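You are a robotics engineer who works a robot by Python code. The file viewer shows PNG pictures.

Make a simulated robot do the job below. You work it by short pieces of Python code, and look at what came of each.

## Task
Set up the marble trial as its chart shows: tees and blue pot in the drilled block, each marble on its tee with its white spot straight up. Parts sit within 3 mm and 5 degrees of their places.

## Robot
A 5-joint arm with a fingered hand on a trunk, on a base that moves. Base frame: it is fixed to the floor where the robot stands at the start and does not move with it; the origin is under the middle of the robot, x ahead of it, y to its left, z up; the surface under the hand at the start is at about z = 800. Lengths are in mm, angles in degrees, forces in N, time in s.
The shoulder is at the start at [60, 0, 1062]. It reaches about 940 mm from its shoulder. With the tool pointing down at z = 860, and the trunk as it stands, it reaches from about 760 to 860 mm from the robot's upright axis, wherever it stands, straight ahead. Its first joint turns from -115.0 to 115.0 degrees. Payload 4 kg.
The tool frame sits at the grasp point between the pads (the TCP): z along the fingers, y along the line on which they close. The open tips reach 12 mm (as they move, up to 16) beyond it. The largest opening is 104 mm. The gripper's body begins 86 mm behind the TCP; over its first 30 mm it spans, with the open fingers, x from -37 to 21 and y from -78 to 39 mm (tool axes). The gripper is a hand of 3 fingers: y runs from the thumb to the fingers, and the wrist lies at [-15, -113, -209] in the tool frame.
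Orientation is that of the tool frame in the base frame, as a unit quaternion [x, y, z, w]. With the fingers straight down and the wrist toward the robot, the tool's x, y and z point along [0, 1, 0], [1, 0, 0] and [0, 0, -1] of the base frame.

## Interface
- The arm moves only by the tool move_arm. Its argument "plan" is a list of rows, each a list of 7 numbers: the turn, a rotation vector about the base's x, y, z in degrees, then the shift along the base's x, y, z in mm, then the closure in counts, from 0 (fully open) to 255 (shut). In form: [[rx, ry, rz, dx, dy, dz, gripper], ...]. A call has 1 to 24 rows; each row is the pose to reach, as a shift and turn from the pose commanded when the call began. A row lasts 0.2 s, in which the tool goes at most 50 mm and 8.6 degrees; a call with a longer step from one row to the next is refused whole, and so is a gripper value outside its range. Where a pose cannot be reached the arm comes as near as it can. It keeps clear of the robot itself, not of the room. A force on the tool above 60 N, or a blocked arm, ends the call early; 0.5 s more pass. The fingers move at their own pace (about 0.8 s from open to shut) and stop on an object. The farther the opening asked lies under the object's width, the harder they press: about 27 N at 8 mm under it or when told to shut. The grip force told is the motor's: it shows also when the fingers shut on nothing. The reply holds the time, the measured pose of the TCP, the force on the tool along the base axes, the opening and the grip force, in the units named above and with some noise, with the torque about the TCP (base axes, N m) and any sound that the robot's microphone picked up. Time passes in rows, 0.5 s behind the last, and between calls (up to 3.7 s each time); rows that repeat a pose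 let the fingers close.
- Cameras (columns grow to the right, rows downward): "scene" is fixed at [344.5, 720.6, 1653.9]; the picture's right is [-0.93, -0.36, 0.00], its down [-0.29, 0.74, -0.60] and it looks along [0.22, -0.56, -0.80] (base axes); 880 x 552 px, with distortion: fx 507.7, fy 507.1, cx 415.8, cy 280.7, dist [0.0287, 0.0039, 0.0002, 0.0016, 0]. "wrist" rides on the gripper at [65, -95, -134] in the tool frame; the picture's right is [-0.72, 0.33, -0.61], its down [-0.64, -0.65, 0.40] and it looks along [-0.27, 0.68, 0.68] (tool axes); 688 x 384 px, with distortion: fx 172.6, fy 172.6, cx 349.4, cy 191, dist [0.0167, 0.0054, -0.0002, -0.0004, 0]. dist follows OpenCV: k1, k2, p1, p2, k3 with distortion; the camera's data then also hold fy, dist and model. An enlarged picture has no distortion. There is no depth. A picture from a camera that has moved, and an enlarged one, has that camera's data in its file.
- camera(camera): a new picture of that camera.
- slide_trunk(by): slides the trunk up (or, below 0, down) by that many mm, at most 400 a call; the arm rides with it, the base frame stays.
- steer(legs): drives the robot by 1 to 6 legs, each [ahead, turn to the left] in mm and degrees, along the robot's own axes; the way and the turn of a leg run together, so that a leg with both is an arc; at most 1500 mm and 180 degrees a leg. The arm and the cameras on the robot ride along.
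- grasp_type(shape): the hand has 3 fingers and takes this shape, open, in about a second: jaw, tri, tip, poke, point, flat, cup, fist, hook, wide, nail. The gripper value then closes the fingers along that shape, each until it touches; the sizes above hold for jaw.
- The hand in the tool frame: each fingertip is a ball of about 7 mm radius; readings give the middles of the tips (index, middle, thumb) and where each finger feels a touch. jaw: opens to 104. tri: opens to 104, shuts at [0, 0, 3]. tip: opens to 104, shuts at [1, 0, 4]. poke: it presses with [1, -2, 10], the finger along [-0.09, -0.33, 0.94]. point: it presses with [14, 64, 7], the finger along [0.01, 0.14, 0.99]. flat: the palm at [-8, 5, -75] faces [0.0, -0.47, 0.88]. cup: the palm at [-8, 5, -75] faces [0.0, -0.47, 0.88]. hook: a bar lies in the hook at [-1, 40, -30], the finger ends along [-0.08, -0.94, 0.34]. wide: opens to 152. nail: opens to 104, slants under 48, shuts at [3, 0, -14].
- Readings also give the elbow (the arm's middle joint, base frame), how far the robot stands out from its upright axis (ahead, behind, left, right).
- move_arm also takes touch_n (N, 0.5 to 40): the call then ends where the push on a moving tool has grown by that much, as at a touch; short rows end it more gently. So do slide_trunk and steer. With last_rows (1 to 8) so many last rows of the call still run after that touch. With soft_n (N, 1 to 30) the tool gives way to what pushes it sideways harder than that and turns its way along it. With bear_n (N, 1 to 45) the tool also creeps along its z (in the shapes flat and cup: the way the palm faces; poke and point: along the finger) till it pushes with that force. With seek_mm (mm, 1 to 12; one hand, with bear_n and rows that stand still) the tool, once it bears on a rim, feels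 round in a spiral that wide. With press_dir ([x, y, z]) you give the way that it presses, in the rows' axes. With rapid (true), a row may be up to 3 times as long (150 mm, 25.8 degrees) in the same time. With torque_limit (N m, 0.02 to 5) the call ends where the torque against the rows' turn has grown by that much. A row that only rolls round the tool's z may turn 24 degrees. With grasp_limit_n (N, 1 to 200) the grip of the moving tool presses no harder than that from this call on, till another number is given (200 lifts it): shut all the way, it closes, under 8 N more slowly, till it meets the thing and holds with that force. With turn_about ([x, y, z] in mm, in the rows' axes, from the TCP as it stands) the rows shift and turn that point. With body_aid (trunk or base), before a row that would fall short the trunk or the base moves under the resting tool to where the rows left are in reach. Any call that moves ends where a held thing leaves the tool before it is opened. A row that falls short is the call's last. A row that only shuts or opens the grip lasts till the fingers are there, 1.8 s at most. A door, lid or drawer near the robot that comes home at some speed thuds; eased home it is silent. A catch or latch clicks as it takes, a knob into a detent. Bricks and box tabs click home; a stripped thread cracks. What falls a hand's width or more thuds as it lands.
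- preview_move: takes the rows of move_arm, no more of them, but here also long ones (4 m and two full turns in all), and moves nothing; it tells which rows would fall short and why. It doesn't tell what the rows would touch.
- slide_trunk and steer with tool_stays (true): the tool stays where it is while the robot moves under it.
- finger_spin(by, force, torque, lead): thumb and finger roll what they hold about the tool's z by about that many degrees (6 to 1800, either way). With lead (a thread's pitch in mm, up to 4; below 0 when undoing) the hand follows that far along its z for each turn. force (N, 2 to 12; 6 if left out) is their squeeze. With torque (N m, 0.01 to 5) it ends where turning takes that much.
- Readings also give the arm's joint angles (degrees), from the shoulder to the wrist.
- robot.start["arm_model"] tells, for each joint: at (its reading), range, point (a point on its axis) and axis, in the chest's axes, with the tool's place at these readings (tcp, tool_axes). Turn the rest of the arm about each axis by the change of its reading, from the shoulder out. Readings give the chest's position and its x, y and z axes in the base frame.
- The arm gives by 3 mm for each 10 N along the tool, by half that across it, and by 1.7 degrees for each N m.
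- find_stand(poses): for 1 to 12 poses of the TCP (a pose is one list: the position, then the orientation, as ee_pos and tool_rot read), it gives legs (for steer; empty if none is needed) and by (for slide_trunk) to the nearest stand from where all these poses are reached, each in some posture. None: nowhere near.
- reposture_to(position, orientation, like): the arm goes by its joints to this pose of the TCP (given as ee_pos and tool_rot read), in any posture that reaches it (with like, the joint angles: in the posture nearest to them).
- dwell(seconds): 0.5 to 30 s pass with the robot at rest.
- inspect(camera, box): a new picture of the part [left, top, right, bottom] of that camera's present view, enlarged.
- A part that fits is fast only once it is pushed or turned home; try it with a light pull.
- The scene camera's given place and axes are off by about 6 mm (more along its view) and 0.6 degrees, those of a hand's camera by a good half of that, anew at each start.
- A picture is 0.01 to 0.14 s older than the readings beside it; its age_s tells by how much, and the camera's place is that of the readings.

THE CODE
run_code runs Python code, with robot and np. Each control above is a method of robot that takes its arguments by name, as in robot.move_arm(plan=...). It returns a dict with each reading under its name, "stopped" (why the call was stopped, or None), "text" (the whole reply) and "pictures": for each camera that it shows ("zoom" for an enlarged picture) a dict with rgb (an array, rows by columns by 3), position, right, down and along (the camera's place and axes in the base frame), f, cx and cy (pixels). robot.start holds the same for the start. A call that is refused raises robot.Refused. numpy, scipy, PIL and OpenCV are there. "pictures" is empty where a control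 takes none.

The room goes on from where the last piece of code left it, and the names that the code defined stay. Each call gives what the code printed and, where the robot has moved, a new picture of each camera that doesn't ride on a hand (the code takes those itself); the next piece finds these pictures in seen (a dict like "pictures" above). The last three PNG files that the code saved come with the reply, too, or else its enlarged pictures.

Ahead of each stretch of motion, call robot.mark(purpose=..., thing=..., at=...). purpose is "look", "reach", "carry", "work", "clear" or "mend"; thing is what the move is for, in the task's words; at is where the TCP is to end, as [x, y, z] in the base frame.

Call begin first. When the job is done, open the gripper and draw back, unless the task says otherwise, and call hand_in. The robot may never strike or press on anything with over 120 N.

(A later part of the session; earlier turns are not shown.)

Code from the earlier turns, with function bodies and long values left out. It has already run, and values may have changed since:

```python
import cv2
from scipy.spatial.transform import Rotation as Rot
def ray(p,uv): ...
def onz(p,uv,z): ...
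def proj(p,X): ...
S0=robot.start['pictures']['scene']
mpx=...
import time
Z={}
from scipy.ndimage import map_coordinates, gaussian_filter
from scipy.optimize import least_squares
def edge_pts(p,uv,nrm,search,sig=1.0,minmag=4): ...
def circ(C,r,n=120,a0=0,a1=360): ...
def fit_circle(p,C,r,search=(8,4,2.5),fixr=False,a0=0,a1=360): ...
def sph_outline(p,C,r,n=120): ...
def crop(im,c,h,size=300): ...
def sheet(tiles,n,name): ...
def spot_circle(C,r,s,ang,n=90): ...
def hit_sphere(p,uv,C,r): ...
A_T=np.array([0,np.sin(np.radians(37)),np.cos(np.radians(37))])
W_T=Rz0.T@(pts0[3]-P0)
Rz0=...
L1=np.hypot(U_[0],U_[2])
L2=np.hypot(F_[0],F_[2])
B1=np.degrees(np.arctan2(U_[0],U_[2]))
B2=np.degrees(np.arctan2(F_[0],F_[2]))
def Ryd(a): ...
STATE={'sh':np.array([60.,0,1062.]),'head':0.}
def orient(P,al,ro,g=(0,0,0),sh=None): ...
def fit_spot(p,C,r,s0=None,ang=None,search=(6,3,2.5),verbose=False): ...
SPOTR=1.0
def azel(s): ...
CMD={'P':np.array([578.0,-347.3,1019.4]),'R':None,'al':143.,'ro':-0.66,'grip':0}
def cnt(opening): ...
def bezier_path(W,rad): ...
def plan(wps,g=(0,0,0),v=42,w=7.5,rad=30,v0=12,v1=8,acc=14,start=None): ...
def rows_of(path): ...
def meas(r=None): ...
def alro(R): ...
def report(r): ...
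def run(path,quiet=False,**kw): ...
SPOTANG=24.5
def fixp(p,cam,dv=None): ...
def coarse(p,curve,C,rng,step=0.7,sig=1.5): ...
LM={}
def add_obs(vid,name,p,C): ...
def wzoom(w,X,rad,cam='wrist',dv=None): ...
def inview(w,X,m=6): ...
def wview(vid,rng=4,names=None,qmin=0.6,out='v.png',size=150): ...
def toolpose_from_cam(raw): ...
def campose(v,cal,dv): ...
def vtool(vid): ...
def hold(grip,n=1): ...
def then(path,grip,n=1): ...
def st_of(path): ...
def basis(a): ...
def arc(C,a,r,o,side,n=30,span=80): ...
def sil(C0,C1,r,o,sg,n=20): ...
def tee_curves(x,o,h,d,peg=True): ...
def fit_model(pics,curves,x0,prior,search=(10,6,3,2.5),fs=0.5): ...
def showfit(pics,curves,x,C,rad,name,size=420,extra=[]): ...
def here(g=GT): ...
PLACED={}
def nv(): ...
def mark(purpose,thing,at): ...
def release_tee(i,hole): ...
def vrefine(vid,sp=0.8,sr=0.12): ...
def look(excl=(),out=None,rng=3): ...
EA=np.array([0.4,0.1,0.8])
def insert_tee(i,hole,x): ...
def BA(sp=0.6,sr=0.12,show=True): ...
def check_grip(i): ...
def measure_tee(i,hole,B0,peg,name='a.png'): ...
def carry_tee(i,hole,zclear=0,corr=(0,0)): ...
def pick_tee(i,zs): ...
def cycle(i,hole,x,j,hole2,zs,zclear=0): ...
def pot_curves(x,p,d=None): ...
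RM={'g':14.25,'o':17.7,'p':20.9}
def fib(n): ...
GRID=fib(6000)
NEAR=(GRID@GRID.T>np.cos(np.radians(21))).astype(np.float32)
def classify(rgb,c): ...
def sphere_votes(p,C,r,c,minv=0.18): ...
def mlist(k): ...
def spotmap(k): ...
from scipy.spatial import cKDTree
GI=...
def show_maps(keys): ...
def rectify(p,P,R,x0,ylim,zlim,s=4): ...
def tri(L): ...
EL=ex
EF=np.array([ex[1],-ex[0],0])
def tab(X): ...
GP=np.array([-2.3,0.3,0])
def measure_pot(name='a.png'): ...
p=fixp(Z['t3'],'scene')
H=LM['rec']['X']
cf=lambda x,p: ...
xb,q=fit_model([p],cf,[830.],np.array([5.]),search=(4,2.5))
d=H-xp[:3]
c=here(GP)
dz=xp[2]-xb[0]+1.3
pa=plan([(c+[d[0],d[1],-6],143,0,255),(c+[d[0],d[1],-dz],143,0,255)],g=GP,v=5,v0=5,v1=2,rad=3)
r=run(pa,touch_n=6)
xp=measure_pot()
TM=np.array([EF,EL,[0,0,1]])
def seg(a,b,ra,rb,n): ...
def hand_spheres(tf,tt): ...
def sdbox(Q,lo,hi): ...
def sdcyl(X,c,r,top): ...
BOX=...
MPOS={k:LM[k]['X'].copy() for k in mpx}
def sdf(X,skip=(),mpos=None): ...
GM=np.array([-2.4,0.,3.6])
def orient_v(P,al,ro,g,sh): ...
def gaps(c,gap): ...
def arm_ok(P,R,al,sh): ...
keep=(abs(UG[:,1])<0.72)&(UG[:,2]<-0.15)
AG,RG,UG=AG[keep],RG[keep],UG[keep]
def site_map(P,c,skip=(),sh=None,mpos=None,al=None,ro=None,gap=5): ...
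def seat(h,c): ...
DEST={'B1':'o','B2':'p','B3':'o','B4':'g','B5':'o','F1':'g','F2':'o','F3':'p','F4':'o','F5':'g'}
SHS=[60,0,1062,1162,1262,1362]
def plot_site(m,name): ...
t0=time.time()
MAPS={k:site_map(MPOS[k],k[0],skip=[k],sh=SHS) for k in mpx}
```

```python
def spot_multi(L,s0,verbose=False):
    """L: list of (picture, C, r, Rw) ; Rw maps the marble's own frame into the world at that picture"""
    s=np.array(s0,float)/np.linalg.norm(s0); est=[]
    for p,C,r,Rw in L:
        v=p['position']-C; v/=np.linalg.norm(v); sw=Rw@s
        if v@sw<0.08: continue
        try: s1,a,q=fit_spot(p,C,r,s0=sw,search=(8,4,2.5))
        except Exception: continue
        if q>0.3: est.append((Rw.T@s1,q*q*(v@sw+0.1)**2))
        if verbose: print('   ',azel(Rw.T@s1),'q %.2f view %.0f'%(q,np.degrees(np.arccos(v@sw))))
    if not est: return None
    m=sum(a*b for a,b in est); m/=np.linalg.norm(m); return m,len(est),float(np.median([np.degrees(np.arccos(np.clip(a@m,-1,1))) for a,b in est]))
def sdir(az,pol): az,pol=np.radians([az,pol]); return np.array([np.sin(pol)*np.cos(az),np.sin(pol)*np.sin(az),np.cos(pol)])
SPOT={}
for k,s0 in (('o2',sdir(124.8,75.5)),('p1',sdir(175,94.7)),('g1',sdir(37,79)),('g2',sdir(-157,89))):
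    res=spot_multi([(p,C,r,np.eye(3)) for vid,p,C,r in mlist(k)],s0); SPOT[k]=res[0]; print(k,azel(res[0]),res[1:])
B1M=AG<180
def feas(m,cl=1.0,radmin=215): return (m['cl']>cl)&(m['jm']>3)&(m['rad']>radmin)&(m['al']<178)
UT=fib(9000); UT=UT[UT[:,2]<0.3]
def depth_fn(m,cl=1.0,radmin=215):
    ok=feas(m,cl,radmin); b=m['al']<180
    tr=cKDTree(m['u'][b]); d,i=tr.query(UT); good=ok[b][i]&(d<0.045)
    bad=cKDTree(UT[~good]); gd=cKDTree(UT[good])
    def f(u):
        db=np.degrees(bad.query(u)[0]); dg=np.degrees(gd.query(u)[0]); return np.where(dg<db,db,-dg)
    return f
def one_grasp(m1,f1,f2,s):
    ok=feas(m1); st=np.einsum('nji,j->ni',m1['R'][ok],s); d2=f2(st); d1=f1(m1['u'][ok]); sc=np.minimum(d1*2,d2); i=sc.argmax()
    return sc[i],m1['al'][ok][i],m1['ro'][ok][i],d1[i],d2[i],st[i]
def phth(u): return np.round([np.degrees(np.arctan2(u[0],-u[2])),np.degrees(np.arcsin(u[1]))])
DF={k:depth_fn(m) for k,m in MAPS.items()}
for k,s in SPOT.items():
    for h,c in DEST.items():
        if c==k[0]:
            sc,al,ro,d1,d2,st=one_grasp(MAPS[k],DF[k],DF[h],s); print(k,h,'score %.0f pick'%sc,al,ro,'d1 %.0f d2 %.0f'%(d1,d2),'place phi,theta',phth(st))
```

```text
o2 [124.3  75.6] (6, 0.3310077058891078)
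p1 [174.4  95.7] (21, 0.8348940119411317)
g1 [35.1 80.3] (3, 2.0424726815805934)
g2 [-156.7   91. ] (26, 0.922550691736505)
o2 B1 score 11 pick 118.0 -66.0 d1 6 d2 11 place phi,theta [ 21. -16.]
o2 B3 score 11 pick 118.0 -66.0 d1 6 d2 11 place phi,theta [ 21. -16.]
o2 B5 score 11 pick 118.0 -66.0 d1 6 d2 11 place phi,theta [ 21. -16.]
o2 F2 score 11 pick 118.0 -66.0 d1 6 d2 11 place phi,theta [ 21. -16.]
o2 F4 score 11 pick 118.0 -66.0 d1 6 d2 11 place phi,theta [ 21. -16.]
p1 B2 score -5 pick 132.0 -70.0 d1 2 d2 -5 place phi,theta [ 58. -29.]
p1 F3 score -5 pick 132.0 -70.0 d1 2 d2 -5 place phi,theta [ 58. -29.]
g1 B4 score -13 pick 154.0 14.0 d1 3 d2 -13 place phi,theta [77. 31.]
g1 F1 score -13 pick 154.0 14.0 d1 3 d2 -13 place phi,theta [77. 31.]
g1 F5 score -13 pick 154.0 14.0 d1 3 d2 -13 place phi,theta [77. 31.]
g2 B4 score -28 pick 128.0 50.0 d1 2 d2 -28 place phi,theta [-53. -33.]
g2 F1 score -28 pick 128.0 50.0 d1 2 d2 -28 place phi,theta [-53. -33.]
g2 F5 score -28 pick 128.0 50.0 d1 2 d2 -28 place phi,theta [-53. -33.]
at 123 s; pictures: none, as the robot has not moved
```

```python
SG=fib(2500); SGT=cKDTree(SG)
def alro_u(u):
    v=np.atleast_2d(u)@Rz0.T; return np.degrees(np.arccos(np.clip(v[:,2],-1,1))),np.degrees(np.arctan2(v[:,1],-v[:,0]))
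def lut(f):
    d=f(UT); tr=cKDTree(UT); nx,ny=181,181
    a,b=np.meshgrid(np.radians(np.linspace(-180,180,nx)),np.radians(np.linspace(-90,90,ny)),indexing='ij')
    U=np.c_[(np.sin(a)*np.cos(b)).ravel(),np.sin(b).ravel(),(-np.cos(a)*np.cos(b)).ravel()]
    T=f(U).reshape(nx,ny)
    def g(u):
        i=np.round((np.degrees(np.arctan2(u[...,0],-u[...,2]))+180)/2).astype(int); j=np.round(np.degrees(np.arcsin(np.clip(u[...,1],-1,1)))+90).astype(int); return T[i,j]
    return g
class Site:
    def __init__(s,m,radmin=215,dmin=3.,step=7):
        s.m=m; s.f=lut(depth_fn(m,radmin=radmin)); d=s.f(m['u']); ok=np.nonzero(feas(m,radmin=radmin)&(d>=dmin))[0]
        sel=[]; 
        if len(ok):
            key=np.round(np.c_[m['al'][ok]/step*1.2,m['ro'][ok]/step]).astype(int); _,i=np.unique(key,axis=0,return_index=True); sel=ok[i]
        s.R=m['R'][sel]; s.al=m['al'][sel]; s.ro=m['ro'][sel]; s.d=d[sel]; s.u=m['u'][sel]
        s.pen=np.clip(9-s.d,0,None)*4+np.clip(abs(np.degrees(np.arcsin(s.u[:,1])))-15,0,None)*0.8
def travel(a1,r1,a2,r2): return np.hypot(a1-a2,r1-r2)
def fin_cost(dst,st):
    d=dst.f(st); th=abs(np.degrees(np.arcsin(np.clip(st[...,1],-1,1)))); ph=np.degrees(np.arctan2(st[...,0],-st[...,2]))
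    return np.where(d>=4,np.clip(14-d,0,None)*8+np.clip(th-12,0,None)*1.2+np.clip(-ph-25,0,None)*0.6,1e4)
def last_grasp(src,dst,S):
    st=np.einsum('nji,kj->kni',src.R,np.atleast_2d(S)); al,ro=alro_u(st.reshape(-1,3)); al=al.reshape(st.shape[:2]); ro=ro.reshape(st.shape[:2])
    c=fin_cost(dst,st)+src.pen+0.5*travel(src.al,src.ro,al,ro); i=c.argmin(1); k=np.arange(len(i)); return c[k,i],i,al[k,i],ro[k,i]
def values(site,dst=None):
    dst=site if dst is None else dst
    c,i,al,ro=last_grasp(site,dst,SG); V1=dict(c=c,al=site.al[i],ro=site.ro[i],n=np.ones(len(c)))
    # widen: a spot near the edge of what is solvable counts as its worst neighbour
    nb=SGT.query(SG,k=7)[1]; V1['c']=0.5*c+0.5*c[nb].max(1)
    return V1
def step_cost(mid,V,st,al1,ro1):
    """st: spot in tool (k,3) -> cost per placing pose (k,n)"""
    sw=np.einsum('nij,kj->kni',mid.R,np.atleast_2d(st)); j=SGT.query(sw.reshape(-1,3))[1].reshape(sw.shape[:2])
    return V['c'][j]+300+mid.pen+0.5*travel(np.reshape(al1,(-1,1)),np.reshape(ro1,(-1,1)),mid.al,mid.ro)+0.5*travel(mid.al,mid.ro,V['al'][j],V['ro'][j]),j
def two_grasp(src,mid,V,s):
    st=np.einsum('nji,j->ni',src.R,s); c,j=step_cost(mid,V,st,src.al,src.ro); c=c+src.pen[:,None]
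    a,b=np.unravel_index(c.argmin(),c.shape); return c[a,b],a,b,SG[j[a,b]]
SITE={k:Site(m) for k,m in MAPS.items()}; print({k:len(s.al) for k,s in SITE.items()})
VAL={h:values(SITE[h]) for h in DEST}
print({h:round((v['c']<3000).mean(),2) for h,v in VAL.items()})
for k,s in SPOT.items():
    for h,c in DEST.items():
        if c==k[0] and k!='o2':
            c2,a,b,sm=two_grasp(SITE[k],SITE[h],VAL[h],s); cc,i,al,ro=last_grasp(SITE[h],SITE[h],sm)
            print(k,h,'cost %.0f'%c2,'pick',phth(SITE[k].u[a]),'put',phth(SITE[h].u[b]),'spot',azel(sm),'regrip',phth(SITE[h].u[i[0]]),'final',phth(SITE[h].R[i[0]].T@sm))
tiles=[]
for h in ('B2','B3','B4','F1','F3','F4'):
    v=np.clip(VAL[h]['c'],0,400)[SGT.query(GRID)[1]][GI]; t=cv2.applyColorMap((255-v*255/400).astype(np.uint8),cv2.COLORMAP_VIRIDIS)[...,::-1].copy(); cv2.putText(t,h,(3,145),0,0.5,(255,255,255),1); tiles.append(t)
sheet(tiles,3,'a.png')
```

```text
{'g1': 41, 'g2': 32, 'g3': 63, 'p1': 104, 'p2': 28, 'o1': 88, 'o2': 114, 'o3': 32, 'o4': 85, 'o5': 105, 'B1': 291, 'B2': 399, 'B3': 309, 'B4': 141, 'B5': 305, 'F1': 140, 'F2': 289, 'F3': 298, 'F4': 250, 'F5': 145}
{'B1': np.float64(0.54), 'B2': np.float64(0.62), 'B3': np.float64(0.59), 'B4': np.float64(0.37), 'B5': np.float64(0.57), 'F1': np.float64(0.36), 'F2': np.float64(0.56), 'F3': np.float64(0.57), 'F4': np.float64(0.5), 'F5': np.float64(0.36)}
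p1 B2 cost 404 pick [-22.   6.] put [ -3. -25.] spot [-178.3   57.7] regrip [-64.  10.] final [-9. -8.]
p1 F3 cost 406 pick [-27.  -3.] put [-8. -2.] spot [172.5  84.2] regrip [-52.  -1.] final [32. -9.]
g1 B4 cost 393 pick [15. -4.] put [66. 17.] spot [30.4 23.6] regrip [27. -3.] final [46. 11.]
g1 F1 cost 395 pick [15. -4.] put [56. 18.] spot [69.4 35.5] regrip [19. -6.] final [50. 12.]
g1 F5 cost 388 pick [17.  2.] put [66. 17.] spot [27.5 29.3] regrip [29. -4.] final [54. 11.]
g2 B4 cost 396 pick [25.  5.] put [  3. -13.] spot [-128.7   60.5] regrip [53. 15.] final [-8.  4.]
g2 F1 cost 395 pick [17.  2.] put [ -1. -13.] spot [-102.1   66.4] regrip [53. 15.] final [-13.   2.]
g2 F5 cost 394 pick [17.  2.] put [  3. -13.] spot [-137.5   68.9] regrip [61. 13.] final [-7.  0.]
at 123 s; pictures: a.png
```

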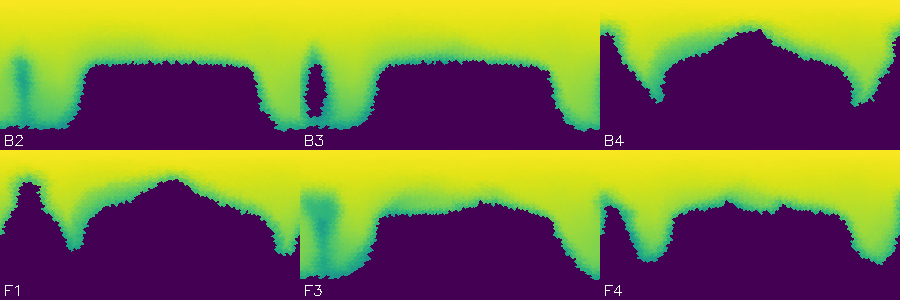

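```python
CAND={k:GRID[spotmap(k)[2]] for k in mpx if k not in SPOT}
def unknown_plan(src,mid,V,S,top=4):
    S=S[np.linspace(0,len(S)-1,min(len(S),120)).astype(int)]; out=[]
    for a in range(len(src.al)):
        c,j=step_cost(mid,V,S@src.R[a],src.al[a],src.ro[a]); c=c.min(1); ok=c<3000
        out.append((np.where(ok,c,950).mean()+src.pen[a],ok.mean(),a))
    out.sort(); return out[:top]
for k,S in CAND.items():
    for h in {'g':['B4','F5'],'o':['B3','F2'],'p':['B2','F3']}[k[0]]:
        print(k,len(S),h,[(round(c),round(p,2),phth(SITE[k].u[a]).tolist()) for c,p,a in unknown_plan(SITE[k],SITE[h],VAL[h],S,3)])
for k,h in (('p2','B2'),('o3','B3')):
    m=site_map(MPOS[k],k[0],skip=[k],sh=[-90,0,1062,1162,1262]); s_=Site(m)
    print(k,'base back 150',[(round(c),round(p,2),phth(s_.u[a]).tolist()) for c,p,a in unknown_plan(s_,SITE[h],VAL[h],CAND[k],3)])
tiles=[]
for k in ('p2','o3','g3','o4'):
    for vid,p,C,r in mlist(k)[:7]:
        t=crop(np.asarray(p['rgb']).astype(np.uint8),proj(p,C)[0],np.ptp(proj(p,sph_outline(p,C,r*1.2)),axis=0).max()/2,190); cv2.putText(t,k+vid,(3,15),0,0.5,(255,255,255),1); tiles.append(t)
sheet(tiles,7,'a.png')
```

```text
g3 1839 B4 [(769, np.float64(0.42), [56.0, 13.0]), (774, np.float64(0.42), [56.0, 7.0]), (777, np.float64(0.42), [-49.0, 5.0])]
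g3 1839 F5 [(755, np.float64(0.46), [56.0, 13.0]), (761, np.float64(0.45), [-47.0, 4.0]), (762, np.float64(0.44), [-49.0, 5.0])]
p2 2335 B2 [(504, np.float64(0.91), [-1.0, -7.0]), (505, np.float64(0.9), [-11.0, -9.0]), (506, np.float64(0.91), [9.0, -8.0])]
p2 2335 F3 [(562, np.float64(0.82), [9.0, -8.0]), (562, np.float64(0.82), [7.0, -8.0]), (564, np.float64(0.81), [-11.0, -9.0])]
o1 1343 B3 [(574, np.float64(0.79), [8.0, -2.0]), (575, np.float64(0.79), [4.0, -1.0]), (576, np.float64(0.78), [-13.0, -3.0])]
o1 1343 F2 [(629, np.float64(0.68), [-1.0, -7.0]), (632, np.float64(0.67), [3.0, -7.0]), (634, np.float64(0.66), [7.0, -8.0])]
o3 1884 B3 [(531, np.float64(0.86), [-13.0, -3.0]), (534, np.float64(0.86), [4.0, -1.0]), (535, np.float64(0.85), [-8.0, -2.0])]
o3 1884 F2 [(576, np.float64(0.78), [-13.0, -3.0]), (580, np.float64(0.77), [-6.0, -1.0]), (581, np.float64(0.77), [-1.0, -1.0])]
o4 1948 B3 [(471, np.float64(1.0), [73.0, 12.0]), (473, np.float64(1.0), [67.0, 18.0]), (475, np.float64(0.98), [61.0, 13.0])]
o4 1948 F2 [(488, np.float64(0.97), [73.0, 12.0]), (488, np.float64(0.98), [67.0, 18.0]), (493, np.float64(0.97), [66.0, 17.0])]
o5 1441 B3 [(555, np.float64(0.83), [-42.0, 8.0]), (555, np.float64(0.82), [-6.0, -1.0]), (555, np.float64(0.82), [-8.0, -2.0])]
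o5 1441 F2 [(601, np.float64(0.79), [54.0, 17.0]), (604, np.float64(0.74), [-5.0, -7.0]), (605, np.float64(0.76), [53.0, 15.0])]
p2 base back 150 [(476, np.float64(0.95), [73.0, 12.0]), (477, np.float64(0.92), [67.0, 7.0]), (479, np.float64(0.93), [74.0, 8.0])]
o3 base back 150 [(479, np.float64(0.96), [74.0, 8.0]), (479, np.float64(0.96), [71.0, 11.0]), (480, np.float64(0.96), [73.0, 12.0])]
at 123 s; pictures: a.png
```

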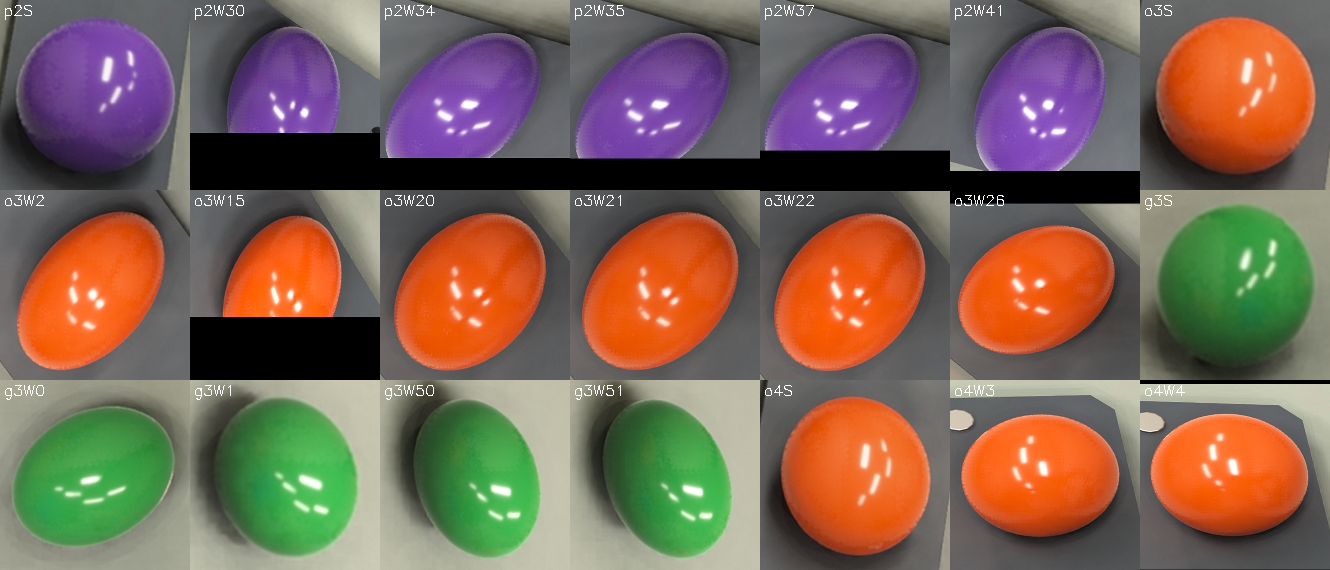

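```python
tiles=[]
for mode in ('all','back'):
    for h,c in DEST.items():
        mp={c2+h2:seat(h2,c2) for h2,c2 in DEST.items() if h2!=h and (mode=='all' or h2[0]=='B')}
        m=site_map(seat(h,c),c,sh=SHS,mpos=mp); tiles.append(plot_site(m,h+' '+mode))
sheet(tiles,5,'a.png')
```

```text
at 123 s; pictures: a.png
```

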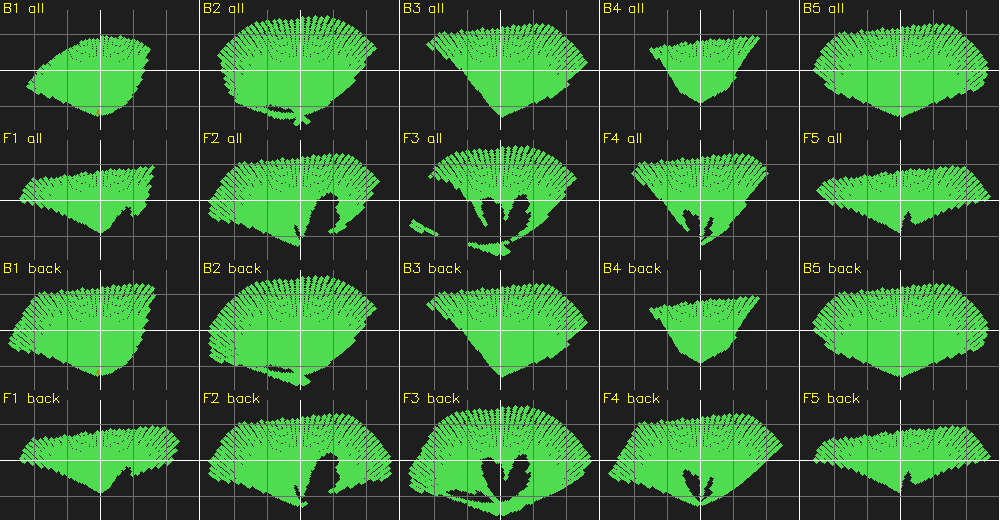

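```python
GM=np.array([-2.4,0.9,3.6])
def opn(c,gap=5): return sum(gaps(c,gap))-14.5
def path_clear(path,skip=(),held=None,g=None):
    out=[]; prev=(CMD['P'],CMD['R'],CMD['grip'])
    for P,R,al,ro,gr in path:
        o=104*(1-gr/255.); t=(o+14.5)/2
        S=hand_spheres(*gaps(held,0)) if held else hand_spheres(t,t)
        if held: S=np.vstack([S,np.r_[GM if g is None else g,RM[held]]])
        d=[]
        for f_ in (0.5,1.0):
            Pm=prev[0]+(P-prev[0])*f_; Rm=Rot.from_rotvec(Rot.from_matrix(R@prev[1].T).as_rotvec()*f_).as_matrix()@prev[1]
            d.append((sdf(Pm+S[:,:3]@Rm.T,skip)-S[:,3]).min())
        out.append(min(d)); prev=(P,R,gr)
    return np.array(out)
def backdir(R):
    u=R[2].copy(); u[1]=0; u/=np.linalg.norm(u); d=u+np.array([0,0,-0.6]); return R@(d/np.linalg.norm(d))
def transit(P,al,ro,grip,g,held=None,skip=(),up0=28,up1=28,stop=0.,need=6,v1=5,grip_mid=None,verbose=True):
    """from the present pose to tool point g at P (ending 'stop' mm short of it), raised until clear"""
    c=here(g); R1=orient(P,al,ro,g)[0]; P=np.array(P,float)
    d0=np.array([0,0,1.]) if held else backdir(CMD['R']); d1=np.array([0,0,1.]) if held else backdir(R1)
    best=None; gm=grip if grip_mid is None else grip_mid
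    for extra in (0,12,25,40,55,70,90,120):
      for lead in (0,0.35):
        A=c+d0*up0; B=P+d1*up1; zt=max(A[2],B[2])+extra-10; wp=[]
        if up0>0: wp.append((A,CMD['al'],CMD['ro'],CMD['grip']))
        for t in ((0.2,0.8) if lead==0 else (0.0,1.0)):
            M=A+(B-A)*t; zz=max(M[2],zt) if extra else M[2]
            if lead and zz-M[2]<8: continue
            tt=t if lead==0 else (0.12 if t==0 else 0.88)
            wp.append((np.r_[M[:2],zz],CMD['al']+(al-CMD['al'])*tt,CMD['ro']+(ro-CMD['ro'])*tt,CMD['grip']+(gm-CMD['grip'])*min(1,tt*1.3)))
        wp.append((B,al,ro,gm))
        if stop<up1-1: wp.append((P+d1*stop,al,ro,grip))
        pa=plan(wp,g=g,rad=22,v0=6 if up0>0 else 12,v1=v1,acc=11); cl=path_clear(pa,skip,held,g)
        pos=np.array([p[0]+p[1]@g for p in pa]); far=np.minimum(np.linalg.norm(pos-c,axis=1) if up0>0 else 1e3,np.linalg.norm(pos-P,axis=1))
        req=np.clip((far-18)/30,0,1)*need-0.8*(far<18); sc=(cl-req).min()
        if best is None or sc>best[0]: best=(sc,pa,cl,extra)
        if sc>=0: break
      if sc>=0: break
    if verbose: print('transit rows',len(best[1]),'extra',best[3],'score %.1f'%best[0],'clear',np.round(best[2]).astype(int).tolist())
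    return best[1] if best[0]>-1.5 else None
def ball_ray(p,C0,r,c,rng=5):
    """ray to the centre of a partly hidden marble"""
    im=np.asarray(p['rgb']); b,wh=classify(cv2.GaussianBlur(im.astype(np.float32),(0,0),0.8),c)
    mk=np.zeros(b.shape,np.uint8); cv2.fillPoly(mk,[np.round(proj(p,sph_outline(p,C0,r+rng))).astype(np.int32)],1)
    m=cv2.morphologyEx((b&(mk>0)).astype(np.uint8),cv2.MORPH_OPEN,np.ones((3,3),np.uint8))
    cs,_=cv2.findContours(m,cv2.RETR_EXTERNAL,cv2.CHAIN_APPROX_NONE)
    if not cs: return None
    E=np.vstack([k[:,0] for k in cs]).astype(float)
    if len(E)<30: return None
    E=E[::max(1,len(E)//300)]; D=ray(p,E); o=p['position']; d=C0-o; dist=np.linalg.norm(d); e1,e2,a=basis(d)
    Q=np.c_[D@e1,D@e2]/(D@a)[:,None]*dist; rr=r/np.sqrt(1-(r/dist)**2)
    gx=np.arange(-rng,rng+.01,0.25); G=np.array(np.meshgrid(gx,gx)).reshape(2,-1).T
    e=np.linalg.norm(Q[None]-G[:,None],axis=-1)-rr; sc=np.exp(-((e+0.15)/0.35)**2).sum(1)-3*(e>0.7).sum(1); k=G[sc.argmax()]
    return C0+k[0]*e1+k[1]*e2
def fit_ball(pics,C0,c,rng=5):
    r=RM[c]; A=np.eye(3)/rng**2; bb=A@C0; use=[]
    for p in pics:
        X=ball_ray(p,C0,r,c,rng)
        if X is None: continue
        d=X-p['position']; d/=np.linalg.norm(d); M=(np.eye(3)-np.outer(d,d))/0.4**2; A=A+M; bb=bb+M@X; use.append(p)
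    C=np.linalg.solve(A,bb)
    for it,s in enumerate((4,3,2.5)):
        dat=[]
        for p in use:
            uv=proj(p,sph_outline(p,C,r,160)); n=proj(p,sph_outline(p,C,r+.1,160))-uv; n/=np.linalg.norm(n,axis=1)[:,None]
            E,ok=edge_pts(p,uv,n,s); H,W=p['rgb'].shape[:2]
            def at(U): return np.asarray(p['rgb'])[np.clip(np.round(U[:,1]).astype(int),0,H-1),np.clip(np.round(U[:,0]).astype(int),0,W-1)]
            ok&=(classify(at(E-4*n),c)[0]|classify(at(E-7*n),c)[0])&~classify(at(E+3*n),c)[0]; dat.append((p['position'],ray(p,E[ok]) if ok.sum() else np.zeros((0,3))))
        f=lambda x:np.r_[np.concatenate([np.linalg.norm(np.cross(D,x-o),axis=1)-r for o,D in dat])/0.12,(x-C0)/rng*2]
        C=least_squares(f,C,loss='cauchy').x
    q=[round(float((abs(np.linalg.norm(np.cross(D,C-o),axis=1)-r)<0.25).sum()/160),2) for o,D in dat]
    return C,q
c=here(GP); mark('clear','blue pot',[c[0],c[1],912])
pa=hold(cnt(98),2); pa+=plan([(np.r_[c[:2],912],143,0,cnt(98))],g=GP,v=25,v1=14,start=st_of(pa)); run(pa)
vid,w,dv=look(excl=['rec']); Sx=fixp(S0,'scene'); B0=LM['rec']['X']-[0,0,4.5]
pw=wzoom(w,B0+[0,0,25],58,dv=dv); ps=wzoom(Sx,B0+[0,0,25],58,cam='scene')
cf=lambda x,p: pot_curves(x,p,(57.0,40.1,36.9,38.8))
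xp,q=fit_model([pw,ps],cf,np.r_[B0,0,0],np.array([3,3,3,4,4])); print('pot',xp,q,xp[:3]-LM['rec']['X'])
showfit([pw,ps],cf,xp,B0+[0,0,22],62,'a.png',400)
def plan_single(k,h):
    m1=site_map(MPOS[k],k[0],skip=[k]); m2=site_map(seat(h,k[0]),k[0],skip=[k]); s1,s2=Site(m1,step=3),Site(m2)
    c,i,al,ro=last_grasp(s1,s2,SPOT[k]); i=i[0]; print(k,h,'cost',c,'pick',s1.al[i],s1.ro[i],phth(s1.u[i]),'d',s1.d[i],'place',al,ro,phth(s1.R[i].T@SPOT[k]),s2.f(s1.R[i].T@SPOT[k])); return s1.al[i],s1.ro[i]
al,ro=plan_single('o2','F4')
pa=transit(MPOS['o2'],al,ro,cnt(opn('o')),GM,skip=['o2'],up0=0,stop=28)
print(robot.preview_move(plan=rows_of(pa[:24]))['text'])
```

```text
t=129.7 stop=None P=[640.5 -74.7 912.2] dP=[0.67 0.3  0.2 ] dR=[ 0.17  0.15 -0.23] F=[0.1, 0.7, 0.0] open=93.7 grip=0.0 chest=[-0.5, -0.5, 1061.5]
W52 g1(-0.8,-0.9 r14.28 q0.9) g2(-1.2,-1.1 r14.29 q0.9) g3(-0.4,-0.6 r14.33 q0.9) p1(-1.1,-1.0 r20.79 q0.8) o1(-1.2,-1.5 r17.63 q1.0) tB4(-0.8,-1.3 r7.45 q1.0) tF5(-0.5,-1.5 r7.59 q0.8) tB5(-1.1,-1.1 r7.47 q1.0)
pot [639.46 -76.78 834.07  -0.62   0.7 ] 0.4827586206896552 [-1.19  1.68 -1.9 ]
o2 F4 cost [96.09] pick 116.0 -70.0 [-58.  -1.] d 3.3137975103979103 place [152.8] [40.01] [ 18. -15.] 12.503480789407995
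transit rows 12 extra 12 score 6.9 clear [13, 13, 14, 15, 25, 41, 59, 76, 59, 39, 30, 27]
every row is in reach
fingertips at the last pose, as now bent (base frame): [[553.0, -254.0, 835.0], [557.0, -262.0, 850.0], [449.0, -294.0, 844.0]]
at 130 s; pictures: scene, a.png
```

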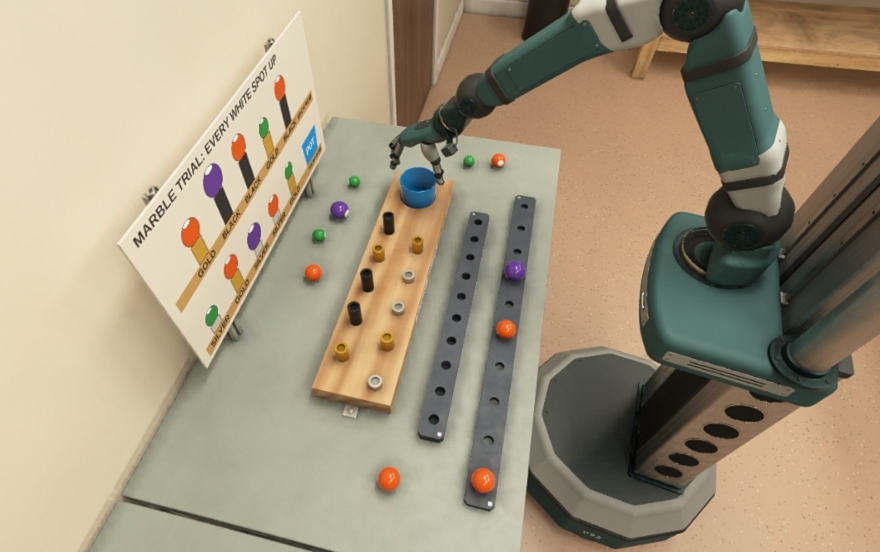

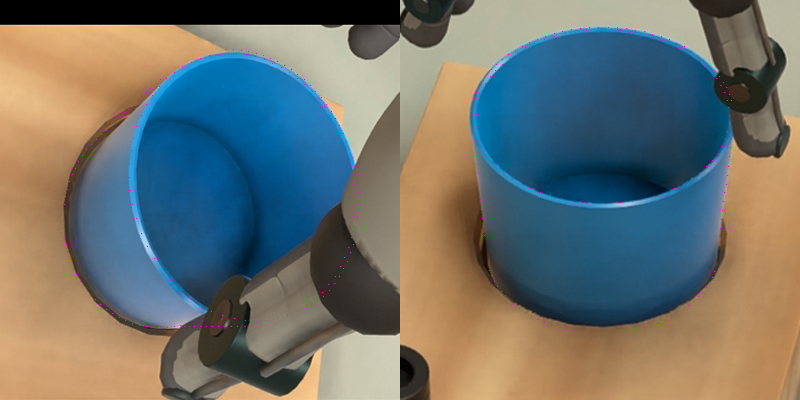

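```python
def rim_fit(p,C,r):
    best=None
    for rr in (r-0.3,r+0.3):
        for dz in (-2,0,2):
            o=p['position']; C0=C+[0,0,dz]; C1,r1,q=fit_circle(p,C0,rr,search=(3,2,2))
            if best is None or q>best[2]: best=(C1,r1,q)
    return best
H=LM['rec']['X']; L=[]
for p in (pw,ps):
    im=np.asarray(p['rgb'],float); C=np.array([H[0],H[1],889.5])
    # bright rim ridge
    for s in (9,5,3):
        uv=proj(p,circ(C,39.6,180)); n=proj(p,circ(C,39.7,180))-uv; n/=np.linalg.norm(n,axis=1)[:,None]; ts=np.arange(-s,s+.1,.25)
        g=gaussian_filter(im[...,1],1.0)-gaussian_filter(im[...,1],4.0); Pp=uv[:,None]+n[:,None]*ts[None,:,None]
        val=map_coordinates(g,[Pp[...,1],Pp[...,0]],order=1); E=uv+n*ts[val.argmax(1)][:,None]
        col=im[np.clip(E[:,1].astype(int),0,im.shape[0]-1),np.clip(E[:,0].astype(int),0,im.shape[1]-1)]; ok=(col[:,2]>col[:,0]*1.4)&(val.max(1)>4)
        Q=onz(p,E[ok],C[2])[:,:2]; so=least_squares(lambda x:np.linalg.norm(Q-x[:2],axis=1)-x[2],[C[0],C[1],39.6],loss='cauchy',f_scale=.2); C[:2]=so.x[:2]
    print(C,so.x[2],ok.sum()); L.append((p,proj(p,C)[0]))
print('rim now',tri(L),'recess',H,'rim on table',LM['pot']['X'])
```

```text
[639.13 -78.64 889.5 ] 39.5287627296419 98
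[639.42 -77.7  889.5 ] 39.69824940256876 119
rim now [640.12 -79.64 887.63] recess [640.65 -78.46 835.97] rim on table [ 497.64 -161.3   858.03]
at 130 s; pictures: none, as the robot has not moved
```

```python
NAME={'g':'green marble','o':'orange marble','p':'purple marble'}
al,ro=117.,-68.
print(site_map(MPOS['o2'],'o',skip=['o2'],al=al,ro=ro)['cl'])
pa=transit(MPOS['o2'],al,ro,cnt(opn('o')),GM,skip=['o2'],up0=0,stop=28)
mark('reach',NAME['o'],MPOS['o2']); r=run(pa); print(r['joint angles'],r['fingertips'])
def see_ball(k,C0,rng=5,name='a.png',size=360,s0=None):
    c=k[0]; vid,w,dv=look(excl=[k]); P,R=vtool(vid); Sx=fixp(S0,'scene')
    if C0 is None: C0=P+R@GM
    pics=[wzoom(w,C0,RM[c]+10,dv=dv),wzoom(Sx,C0,RM[c]+10,cam='scene')]
    C,q=fit_ball(pics,C0,c,rng)
    print('ball',C,'q',q,'in tool',R.T@(C-P),'e',P-CMD['P'],'eR',np.degrees(Rot.from_matrix(R@CMD['R'].T).as_rotvec()))
    o=dict(C=C,P=P,R=R,pics=pics,g=R.T@(C-P),q=q,k=k,vid=vid)
    if name: showfit(pics,lambda x,p:[sph_outline(p,C,RM[c],60)],None,C,RM[c]+12,name,size)
    return o
o=see_ball('o2',MPOS['o2']); print(o['C']-MPOS['o2'])
```

```text
[3.09]
transit rows 12 extra 12 score 6.9 clear [13, 13, 14, 15, 26, 42, 61, 77, 58, 39, 30, 27]
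t=132.5 stop=None P=[ 502.2 -273.6  842.4] dP=[ 1.24 -0.57 -1.72] dR=[ 0.12  0.14 -0.12] F=[0.0, 0.1, -0.4] open=42.1 grip=0.1 chest=[-0.5, -0.7, 1061.5]
[28.8, 35.0, 0.0, 135.5, 0.0, -53.4, -67.9] [[6.3, 28.4, 3.5], [-11.7, 27.9, 3.6], [-0.7, -28.9, 3.6]]
W53 g3(8.7,-4.0 r14.82 q0.9)
ball [ 507.05 -286.83  818.14] q [0.94] in tool [13.11  1.09 26.92] e [ 0.39 -0.11  0.06] eR [ 0.15 -0.05 -0.11]
[ 0.95 -0.71  0.33]
at 132 s; pictures: scene, a.png
```

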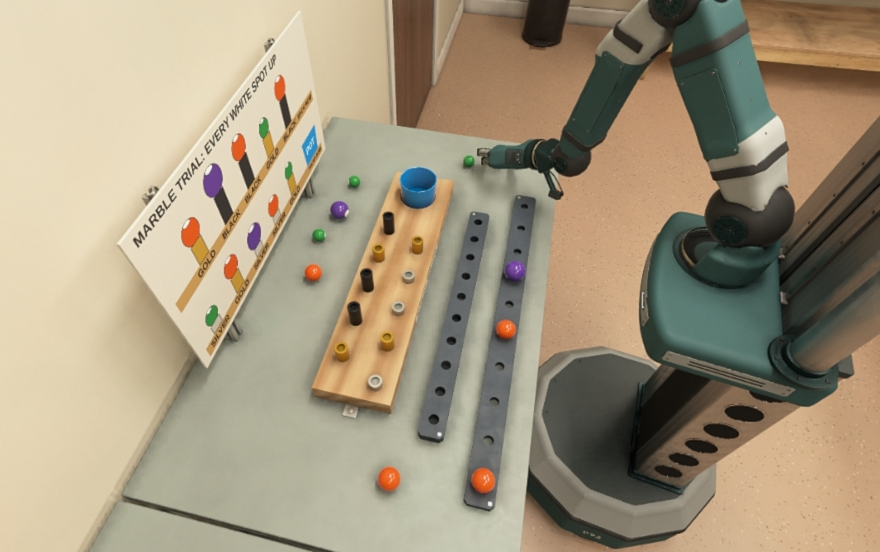

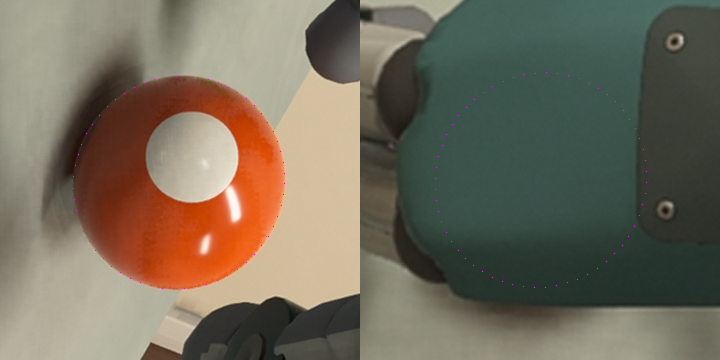

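```python
def grasp(k,C,lim=7,n=4):
    c=k[0]; pa=plan([(C,CMD['al'],CMD['ro'],cnt(opn(c)))],g=GM,v=14,v0=6,v1=3,acc=5)
    pa=[(P,R,a,b,CMD['grip']) for P,R,a,b,_ in pa]
    r=run(then(pa,255,n),grasp_limit_n=lim); print('tips',r['fingertips'],'touch',r.get('touch'),'meanF',r.get('mean force')); return r
def spot_in(o,s_tool=None,verbose=True):
    """measure the spot in the pictures of a see_ball result; returns direction in the world"""
    c=o['k'][0]; r=RM[c]; est=[]
    for i,p in enumerate(o['pics']):
        v=p['position']-o['C']; v/=np.linalg.norm(v); starts=[]
        if s_tool is not None: starts.append(o['R']@s_tool)
        b,wh=sphere_votes(p,o['C'],r,c,0.12)
        if b.sum()<150: continue
        sc=NEAR@wh.astype(np.float32)-1.5*(NEAR@b.astype(np.float32)); j=sc.argmax()
        if sc[j]>12: starts.append(GRID[j])
        best=None
        for s0 in starts:
            if s0@v<-0.15: continue
            s,a,q=fit_spot2(p,o['C'],r,c,s0)
            if best is None or q>best[1]: best=(s,q)
        if best and best[1]>0.15:
            s,q=best; est.append((s,q*q*(max(v@s,0)+.15)**2,q))
            if verbose: print('   cam',i,'spot az/polar',azel(s),'q %.2f view %.0f'%(q,np.degrees(np.arccos(v@s))))
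    if not est: return None
    m=sum(a*b for a,b,q in est); m/=np.linalg.norm(m); o['s']=m; o['sq']=max(e[2] for e in est); return m
def fit_spot2(p,C,r,c,s0):
    s=np.array(s0,float)/np.linalg.norm(s0); o=p['position']; rgb=np.asarray(p['rgb']); H,W=rgb.shape[:2]; sc=p['f']*r/((C-o)@p['along'])/80
    def at(U): return rgb[np.clip(np.round(U[:,1]).astype(int),0,H-1),np.clip(np.round(U[:,0]).astype(int),0,W-1)]
    for se in (14*sc,8*sc,4,2.5):
        X=spot_circle(C,r*SPOTR,s,SPOTANG); V=o-X; V/=np.linalg.norm(V,axis=1)[:,None]; vis=(((X-C)/r)*V).sum(1)>0.15
        uv=proj(p,X); out=proj(p,spot_circle(C,r*SPOTR,s,SPOTANG+1))-uv; tg=np.roll(uv,-1,0)-np.roll(uv,1,0); n=np.c_[tg[:,1],-tg[:,0]]; n/=np.linalg.norm(n,axis=1)[:,None]
        n*=np.sign((n*out).sum(1))[:,None]
        E,ok=edge_pts(p,uv,n,max(se,2.5),minmag=8); ok&=vis&classify(at(E+3*n),c)[0]&~classify(at(E-2.5*n),c)[0]
        if ok.sum()<8: return s,SPOTANG,0.
        N,hit=hit_sphere(p,E[ok],C,r*SPOTR); N=N[hit]
        if len(N)<8: return s,SPOTANG,0.
        e1,e2,_=basis(s+[1e-3,0,0]); sv=lambda x:(s+x[0]*e1+x[1]*e2)/np.linalg.norm(s+x[0]*e1+x[1]*e2)
        f=lambda x:np.degrees(np.arccos(np.clip(N@sv(x),-1,1)))-SPOTANG
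        so=least_squares(f,[0,0],loss='cauchy',f_scale=0.7); res=f(so.x); s=sv(so.x)
    return s,SPOTANG,float((abs(res)<1.2).sum()/90)
def show_ball(o,name='a.png',size=360):
    cv=[sph_outline(o['pics'][0],o['C'],RM[o['k'][0]],60)]
    showfit(o['pics'],lambda x,p:[sph_outline(p,o['C'],RM[o['k'][0]],60)],None,o['C'],RM[o['k'][0]]+12,name,size,extra=[spot_circle(o['C'],RM[o['k'][0]],o['s'],SPOTANG,45)] if 's' in o else [])
print(fit_spot(o['pics'][0],o['C'],17.7,ang='free')); s=spot_in(o); print(azel(SPOT['o2']))
r=grasp('o2',MPOS['o2']+[-0.1,0,-0.3]); LM['o2']['gone']=True
o=see_ball('o2',None,name=None); s=spot_in(o); show_ball(o)
```

```text
(array([-0.53,  0.8 ,  0.26]), np.float64(24.399349172129984), 0.9888888888888889)
   cam 0 spot az/polar [123.5  74.6] q 0.96 view 15
[124.3  75.6]
t=135.0 stop=None P=[ 503.5 -282.1  819.4] dP=[-0.3   0.2   1.84] dR=[-0.12  0.23 -0.01] F=[0.2, -0.5, -1.0] open=28.5 grip=5.1 chest=[-0.7, -0.5, 1061.5]
tips [[5.1, 21.6, 4.3], [-11.2, 23.3, 4.3], [-0.6, -21.6, 2.6]] touch [[3.7, 17.4, 4.4], [-8.6, 17.3, 3.5], [-1.0, -16.6, 2.9]] meanF [-0.16, 0.03, 0.19]
W54 
ball [ 506.45 -287.49  818.33] q [0.46] in tool [-2.56  1.44  4.54] e [-0.35 -0.72  1.22] eR [0.01 0.06 0.04]
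   cam 0 spot az/polar [123.6  73.4] q 0.92 view 18
at 135 s; pictures: scene, a.png
```

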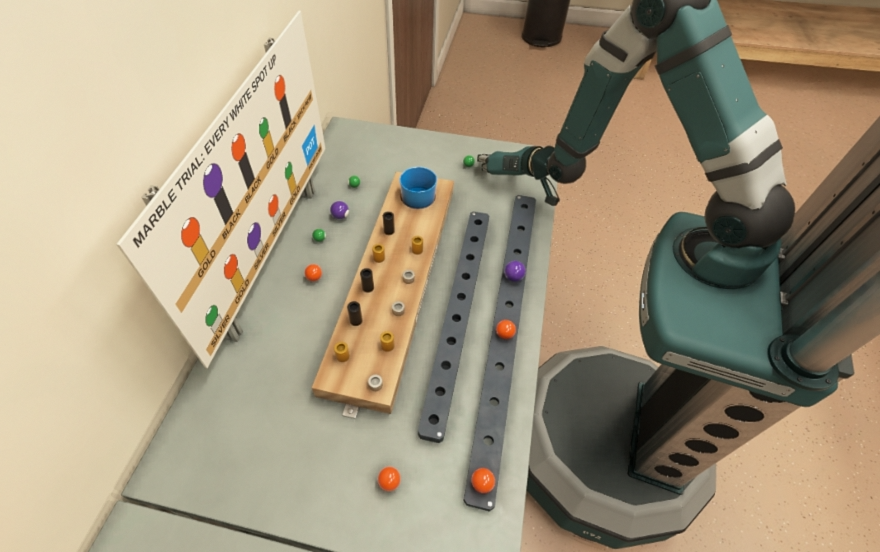

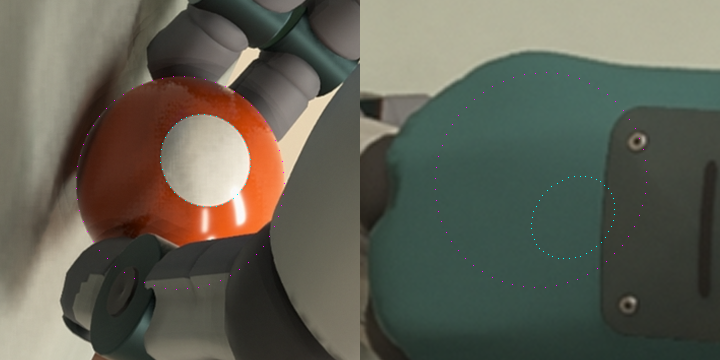

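```python
HELD={}
def take(o): HELD.update(k=o['k'],g=0.5*(o['g']+GM) if len(o['q'])<2 else o['g'],s=o['R'].T@o['s'] if 's' in o else None)
def carry_ball(h,al=None,ro=None,hover=6,up0=28,up1=30,purpose='carry'):
    k=HELD['k']; c=k[0]
    if al is None: al,ro=[float(a[0]) for a in alro_u(HELD['s'])]
    S=seat(h,c); m=site_map(S,c,skip=[k],al=al,ro=ro); print('place at',h,al,ro,phth(m['u'][0]),'clear',m['cl'],'jm',m['jm'])
    if m['cl'][0]<0.5 or m['jm'][0]<2: print('NOT FREE'); return None
    pa=transit(S,al,ro,255,HELD['g'],held=c,skip=[k],up0=up0,up1=up1,stop=hover,v1=3)
    if pa is None: print('NO PATH'); return None
    mark(purpose,NAME[c],S); r=run(pa); print('tips',r['fingertips'],'touch',r.get('touch'))
    if r['stopped']: return None
    return check_held(h)
def check_held(h,name='a.png'):
    k=HELD['k']; P,R=meas(); o=see_ball(k,CMD['P']+CMD['R']@HELD['g'],name=None); s=spot_in(o,HELD['s']); show_ball(o,name)
    o['d']=o['C']-seat(h,k[0]); print('off seat',o['d'],'spot',None if s is None else azel(s)); return o
take(o); o=carry_ball('F4')
```

```text
place at F4 152.96586588060597 39.23356370284697 [ 17. -15.] clear [5.37] jm [34.1]
transit rows 17 extra 12 score 5.1 clear [5, 20, 36, 54, 66, 60, 43, 33, 31, 31, 40, 24, 15, 19, 27, 12, 4]
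t=138.9 stop=None P=[576.3 149.8 880.6] dP=[ 0.76 -0.92  0.28] dR=[-0.18 -0.4   0.18] F=[0.1, -0.3, 0.1] open=28.5 grip=5.0 chest=[-0.6, -0.4, 1061.5]
tips [[6.6, 20.8, 3.6], [-10.8, 22.8, 4.5], [0.1, -23.0, 3.3]] touch [[3.8, 16.8, 3.9], [-9.2, 17.4, 3.3], [-1.2, -17.4, 4.0]]
W55 g1(-0.7,-1.6 r14.22 q0.6) g2(-0.8,-0.6 r14.31 q0.8) p1(-0.9,-0.8 r20.91 q0.8) o1(-1.1,-0.3 r17.65 q1.0) tB2(-1.2,0.3 r7.48 q1.0) tB1(-1.2,0.2 r7.47 q1.0) tF1(-1.2,0.4 r7.48 q1.0) tF2(-1.3,0.3 r7.54 q0.9) tB3(-1.3,0.1 r7.55 q1.0) tF3(-1.4,0.1 r7.69 q0.9)
ball [575.22 148.87 875.67] q [0.61, 0.66] in tool [-3.06  0.66  4.58] e [ 0.83 -0.59  0.64] eR [-0.15 -0.32  0.03]
   cam 0 spot az/polar [162.5   0.9] q 0.93 view 18
   cam 1 spot az/polar [178.9   0.4] q 0.92 view 38
off seat [ 0.09 -0.77  6.12] spot [166.2   0.7]
at 139 s; pictures: scene, a.png
```

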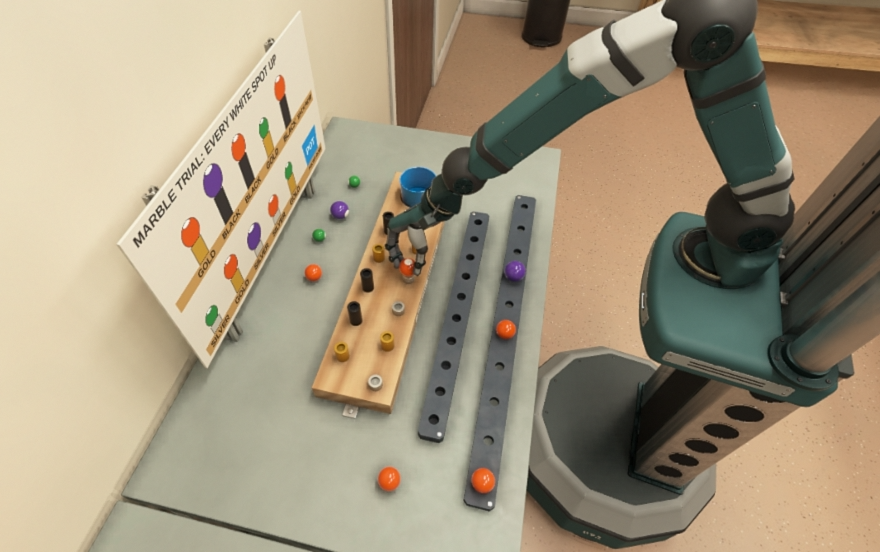

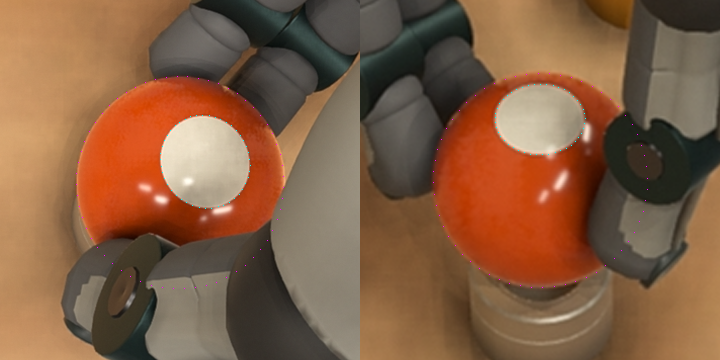

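```python
def lower_ball(h,o,fix_spot=True,push=0.3,k_e=0.5):
    g=HELD['g']=o['g'] if len(o['q'])==2 and min(o['q'])>0.25 else 0.5*(o['g']+HELD['g'])
    d=o['P']+o['R']@g-seat(h,HELD['k'][0]); e=o['P']-CMD['P']; c=here(g); al,ro=CMD['al'],CMD['ro']
    if fix_spot and 's' in o:
        HELD['s']=o['R'].T@o['s']; a1,r1=alro_u(HELD['s']); a0,r0=alro_u(o['R'][2]); al+=float(a1[0]-a0[0]); ro+=float(r1[0]-r0[0])
    t=c-d-k_e*(EA-e)*[1,1,0]; t[2]-=push+np.clip(EA[2]-e[2],-0.5,1.5)*0.7
    wp=[(np.r_[t[:2],(c[2]+t[2])/2],al,ro,255),(t,al,ro,255)] if d[2]>2 else [(t,al,ro,255)]
    pa=plan(wp,g=g,v=3,w=1.5,v0=3,v1=1.5,rad=1,acc=2); r=run(pa); print('meanF',r.get('mean force'))
    return check_held(h)
o=lower_ball('F4',o)
```

```text
t=140.0 stop=None P=[575.2 150.7 874. ] dP=[-0.54 -0.41  0.23] dR=[-0.03 -0.47  0.27] F=[0.2, -1.3, 1.9] open=27.4 grip=7.2 chest=[-0.8, -0.5, 1061.6]
meanF None
W56 g1(1.2,-2.2 r14.28 q0.7) g2(1.6,-1.3 r14.33 q0.8) p1(1.3,-1.6 r20.93 q0.8) o1(1.5,-0.7 r17.71 q1.0) tB2(1.0,0.1 r7.53 q1.0) tB1(1.2,0.6 r7.51 q1.0) tF1(0.8,0.8 r7.52 q1.0) tF2(0.7,0.4 r7.57 q0.9) tB3(0.9,-0.3 r7.57 q1.0) tF3(0.5,-0.2 r7.70 q0.9)
ball [574.92 150.44 870.43] q [0.59, 0.57] in tool [-2.72  0.49  3.99] e [0.33 0.42 1.25] eR [-0.05 -0.48  0.1 ]
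   cam 0 spot az/polar [51.9  2.1] q 1.00 view 18
   cam 1 spot az/polar [32.6  2. ] q 0.91 view 38
off seat [-0.21  0.81  0.88] spot [44.8  2. ]
at 140 s; pictures: scene, a.png
```

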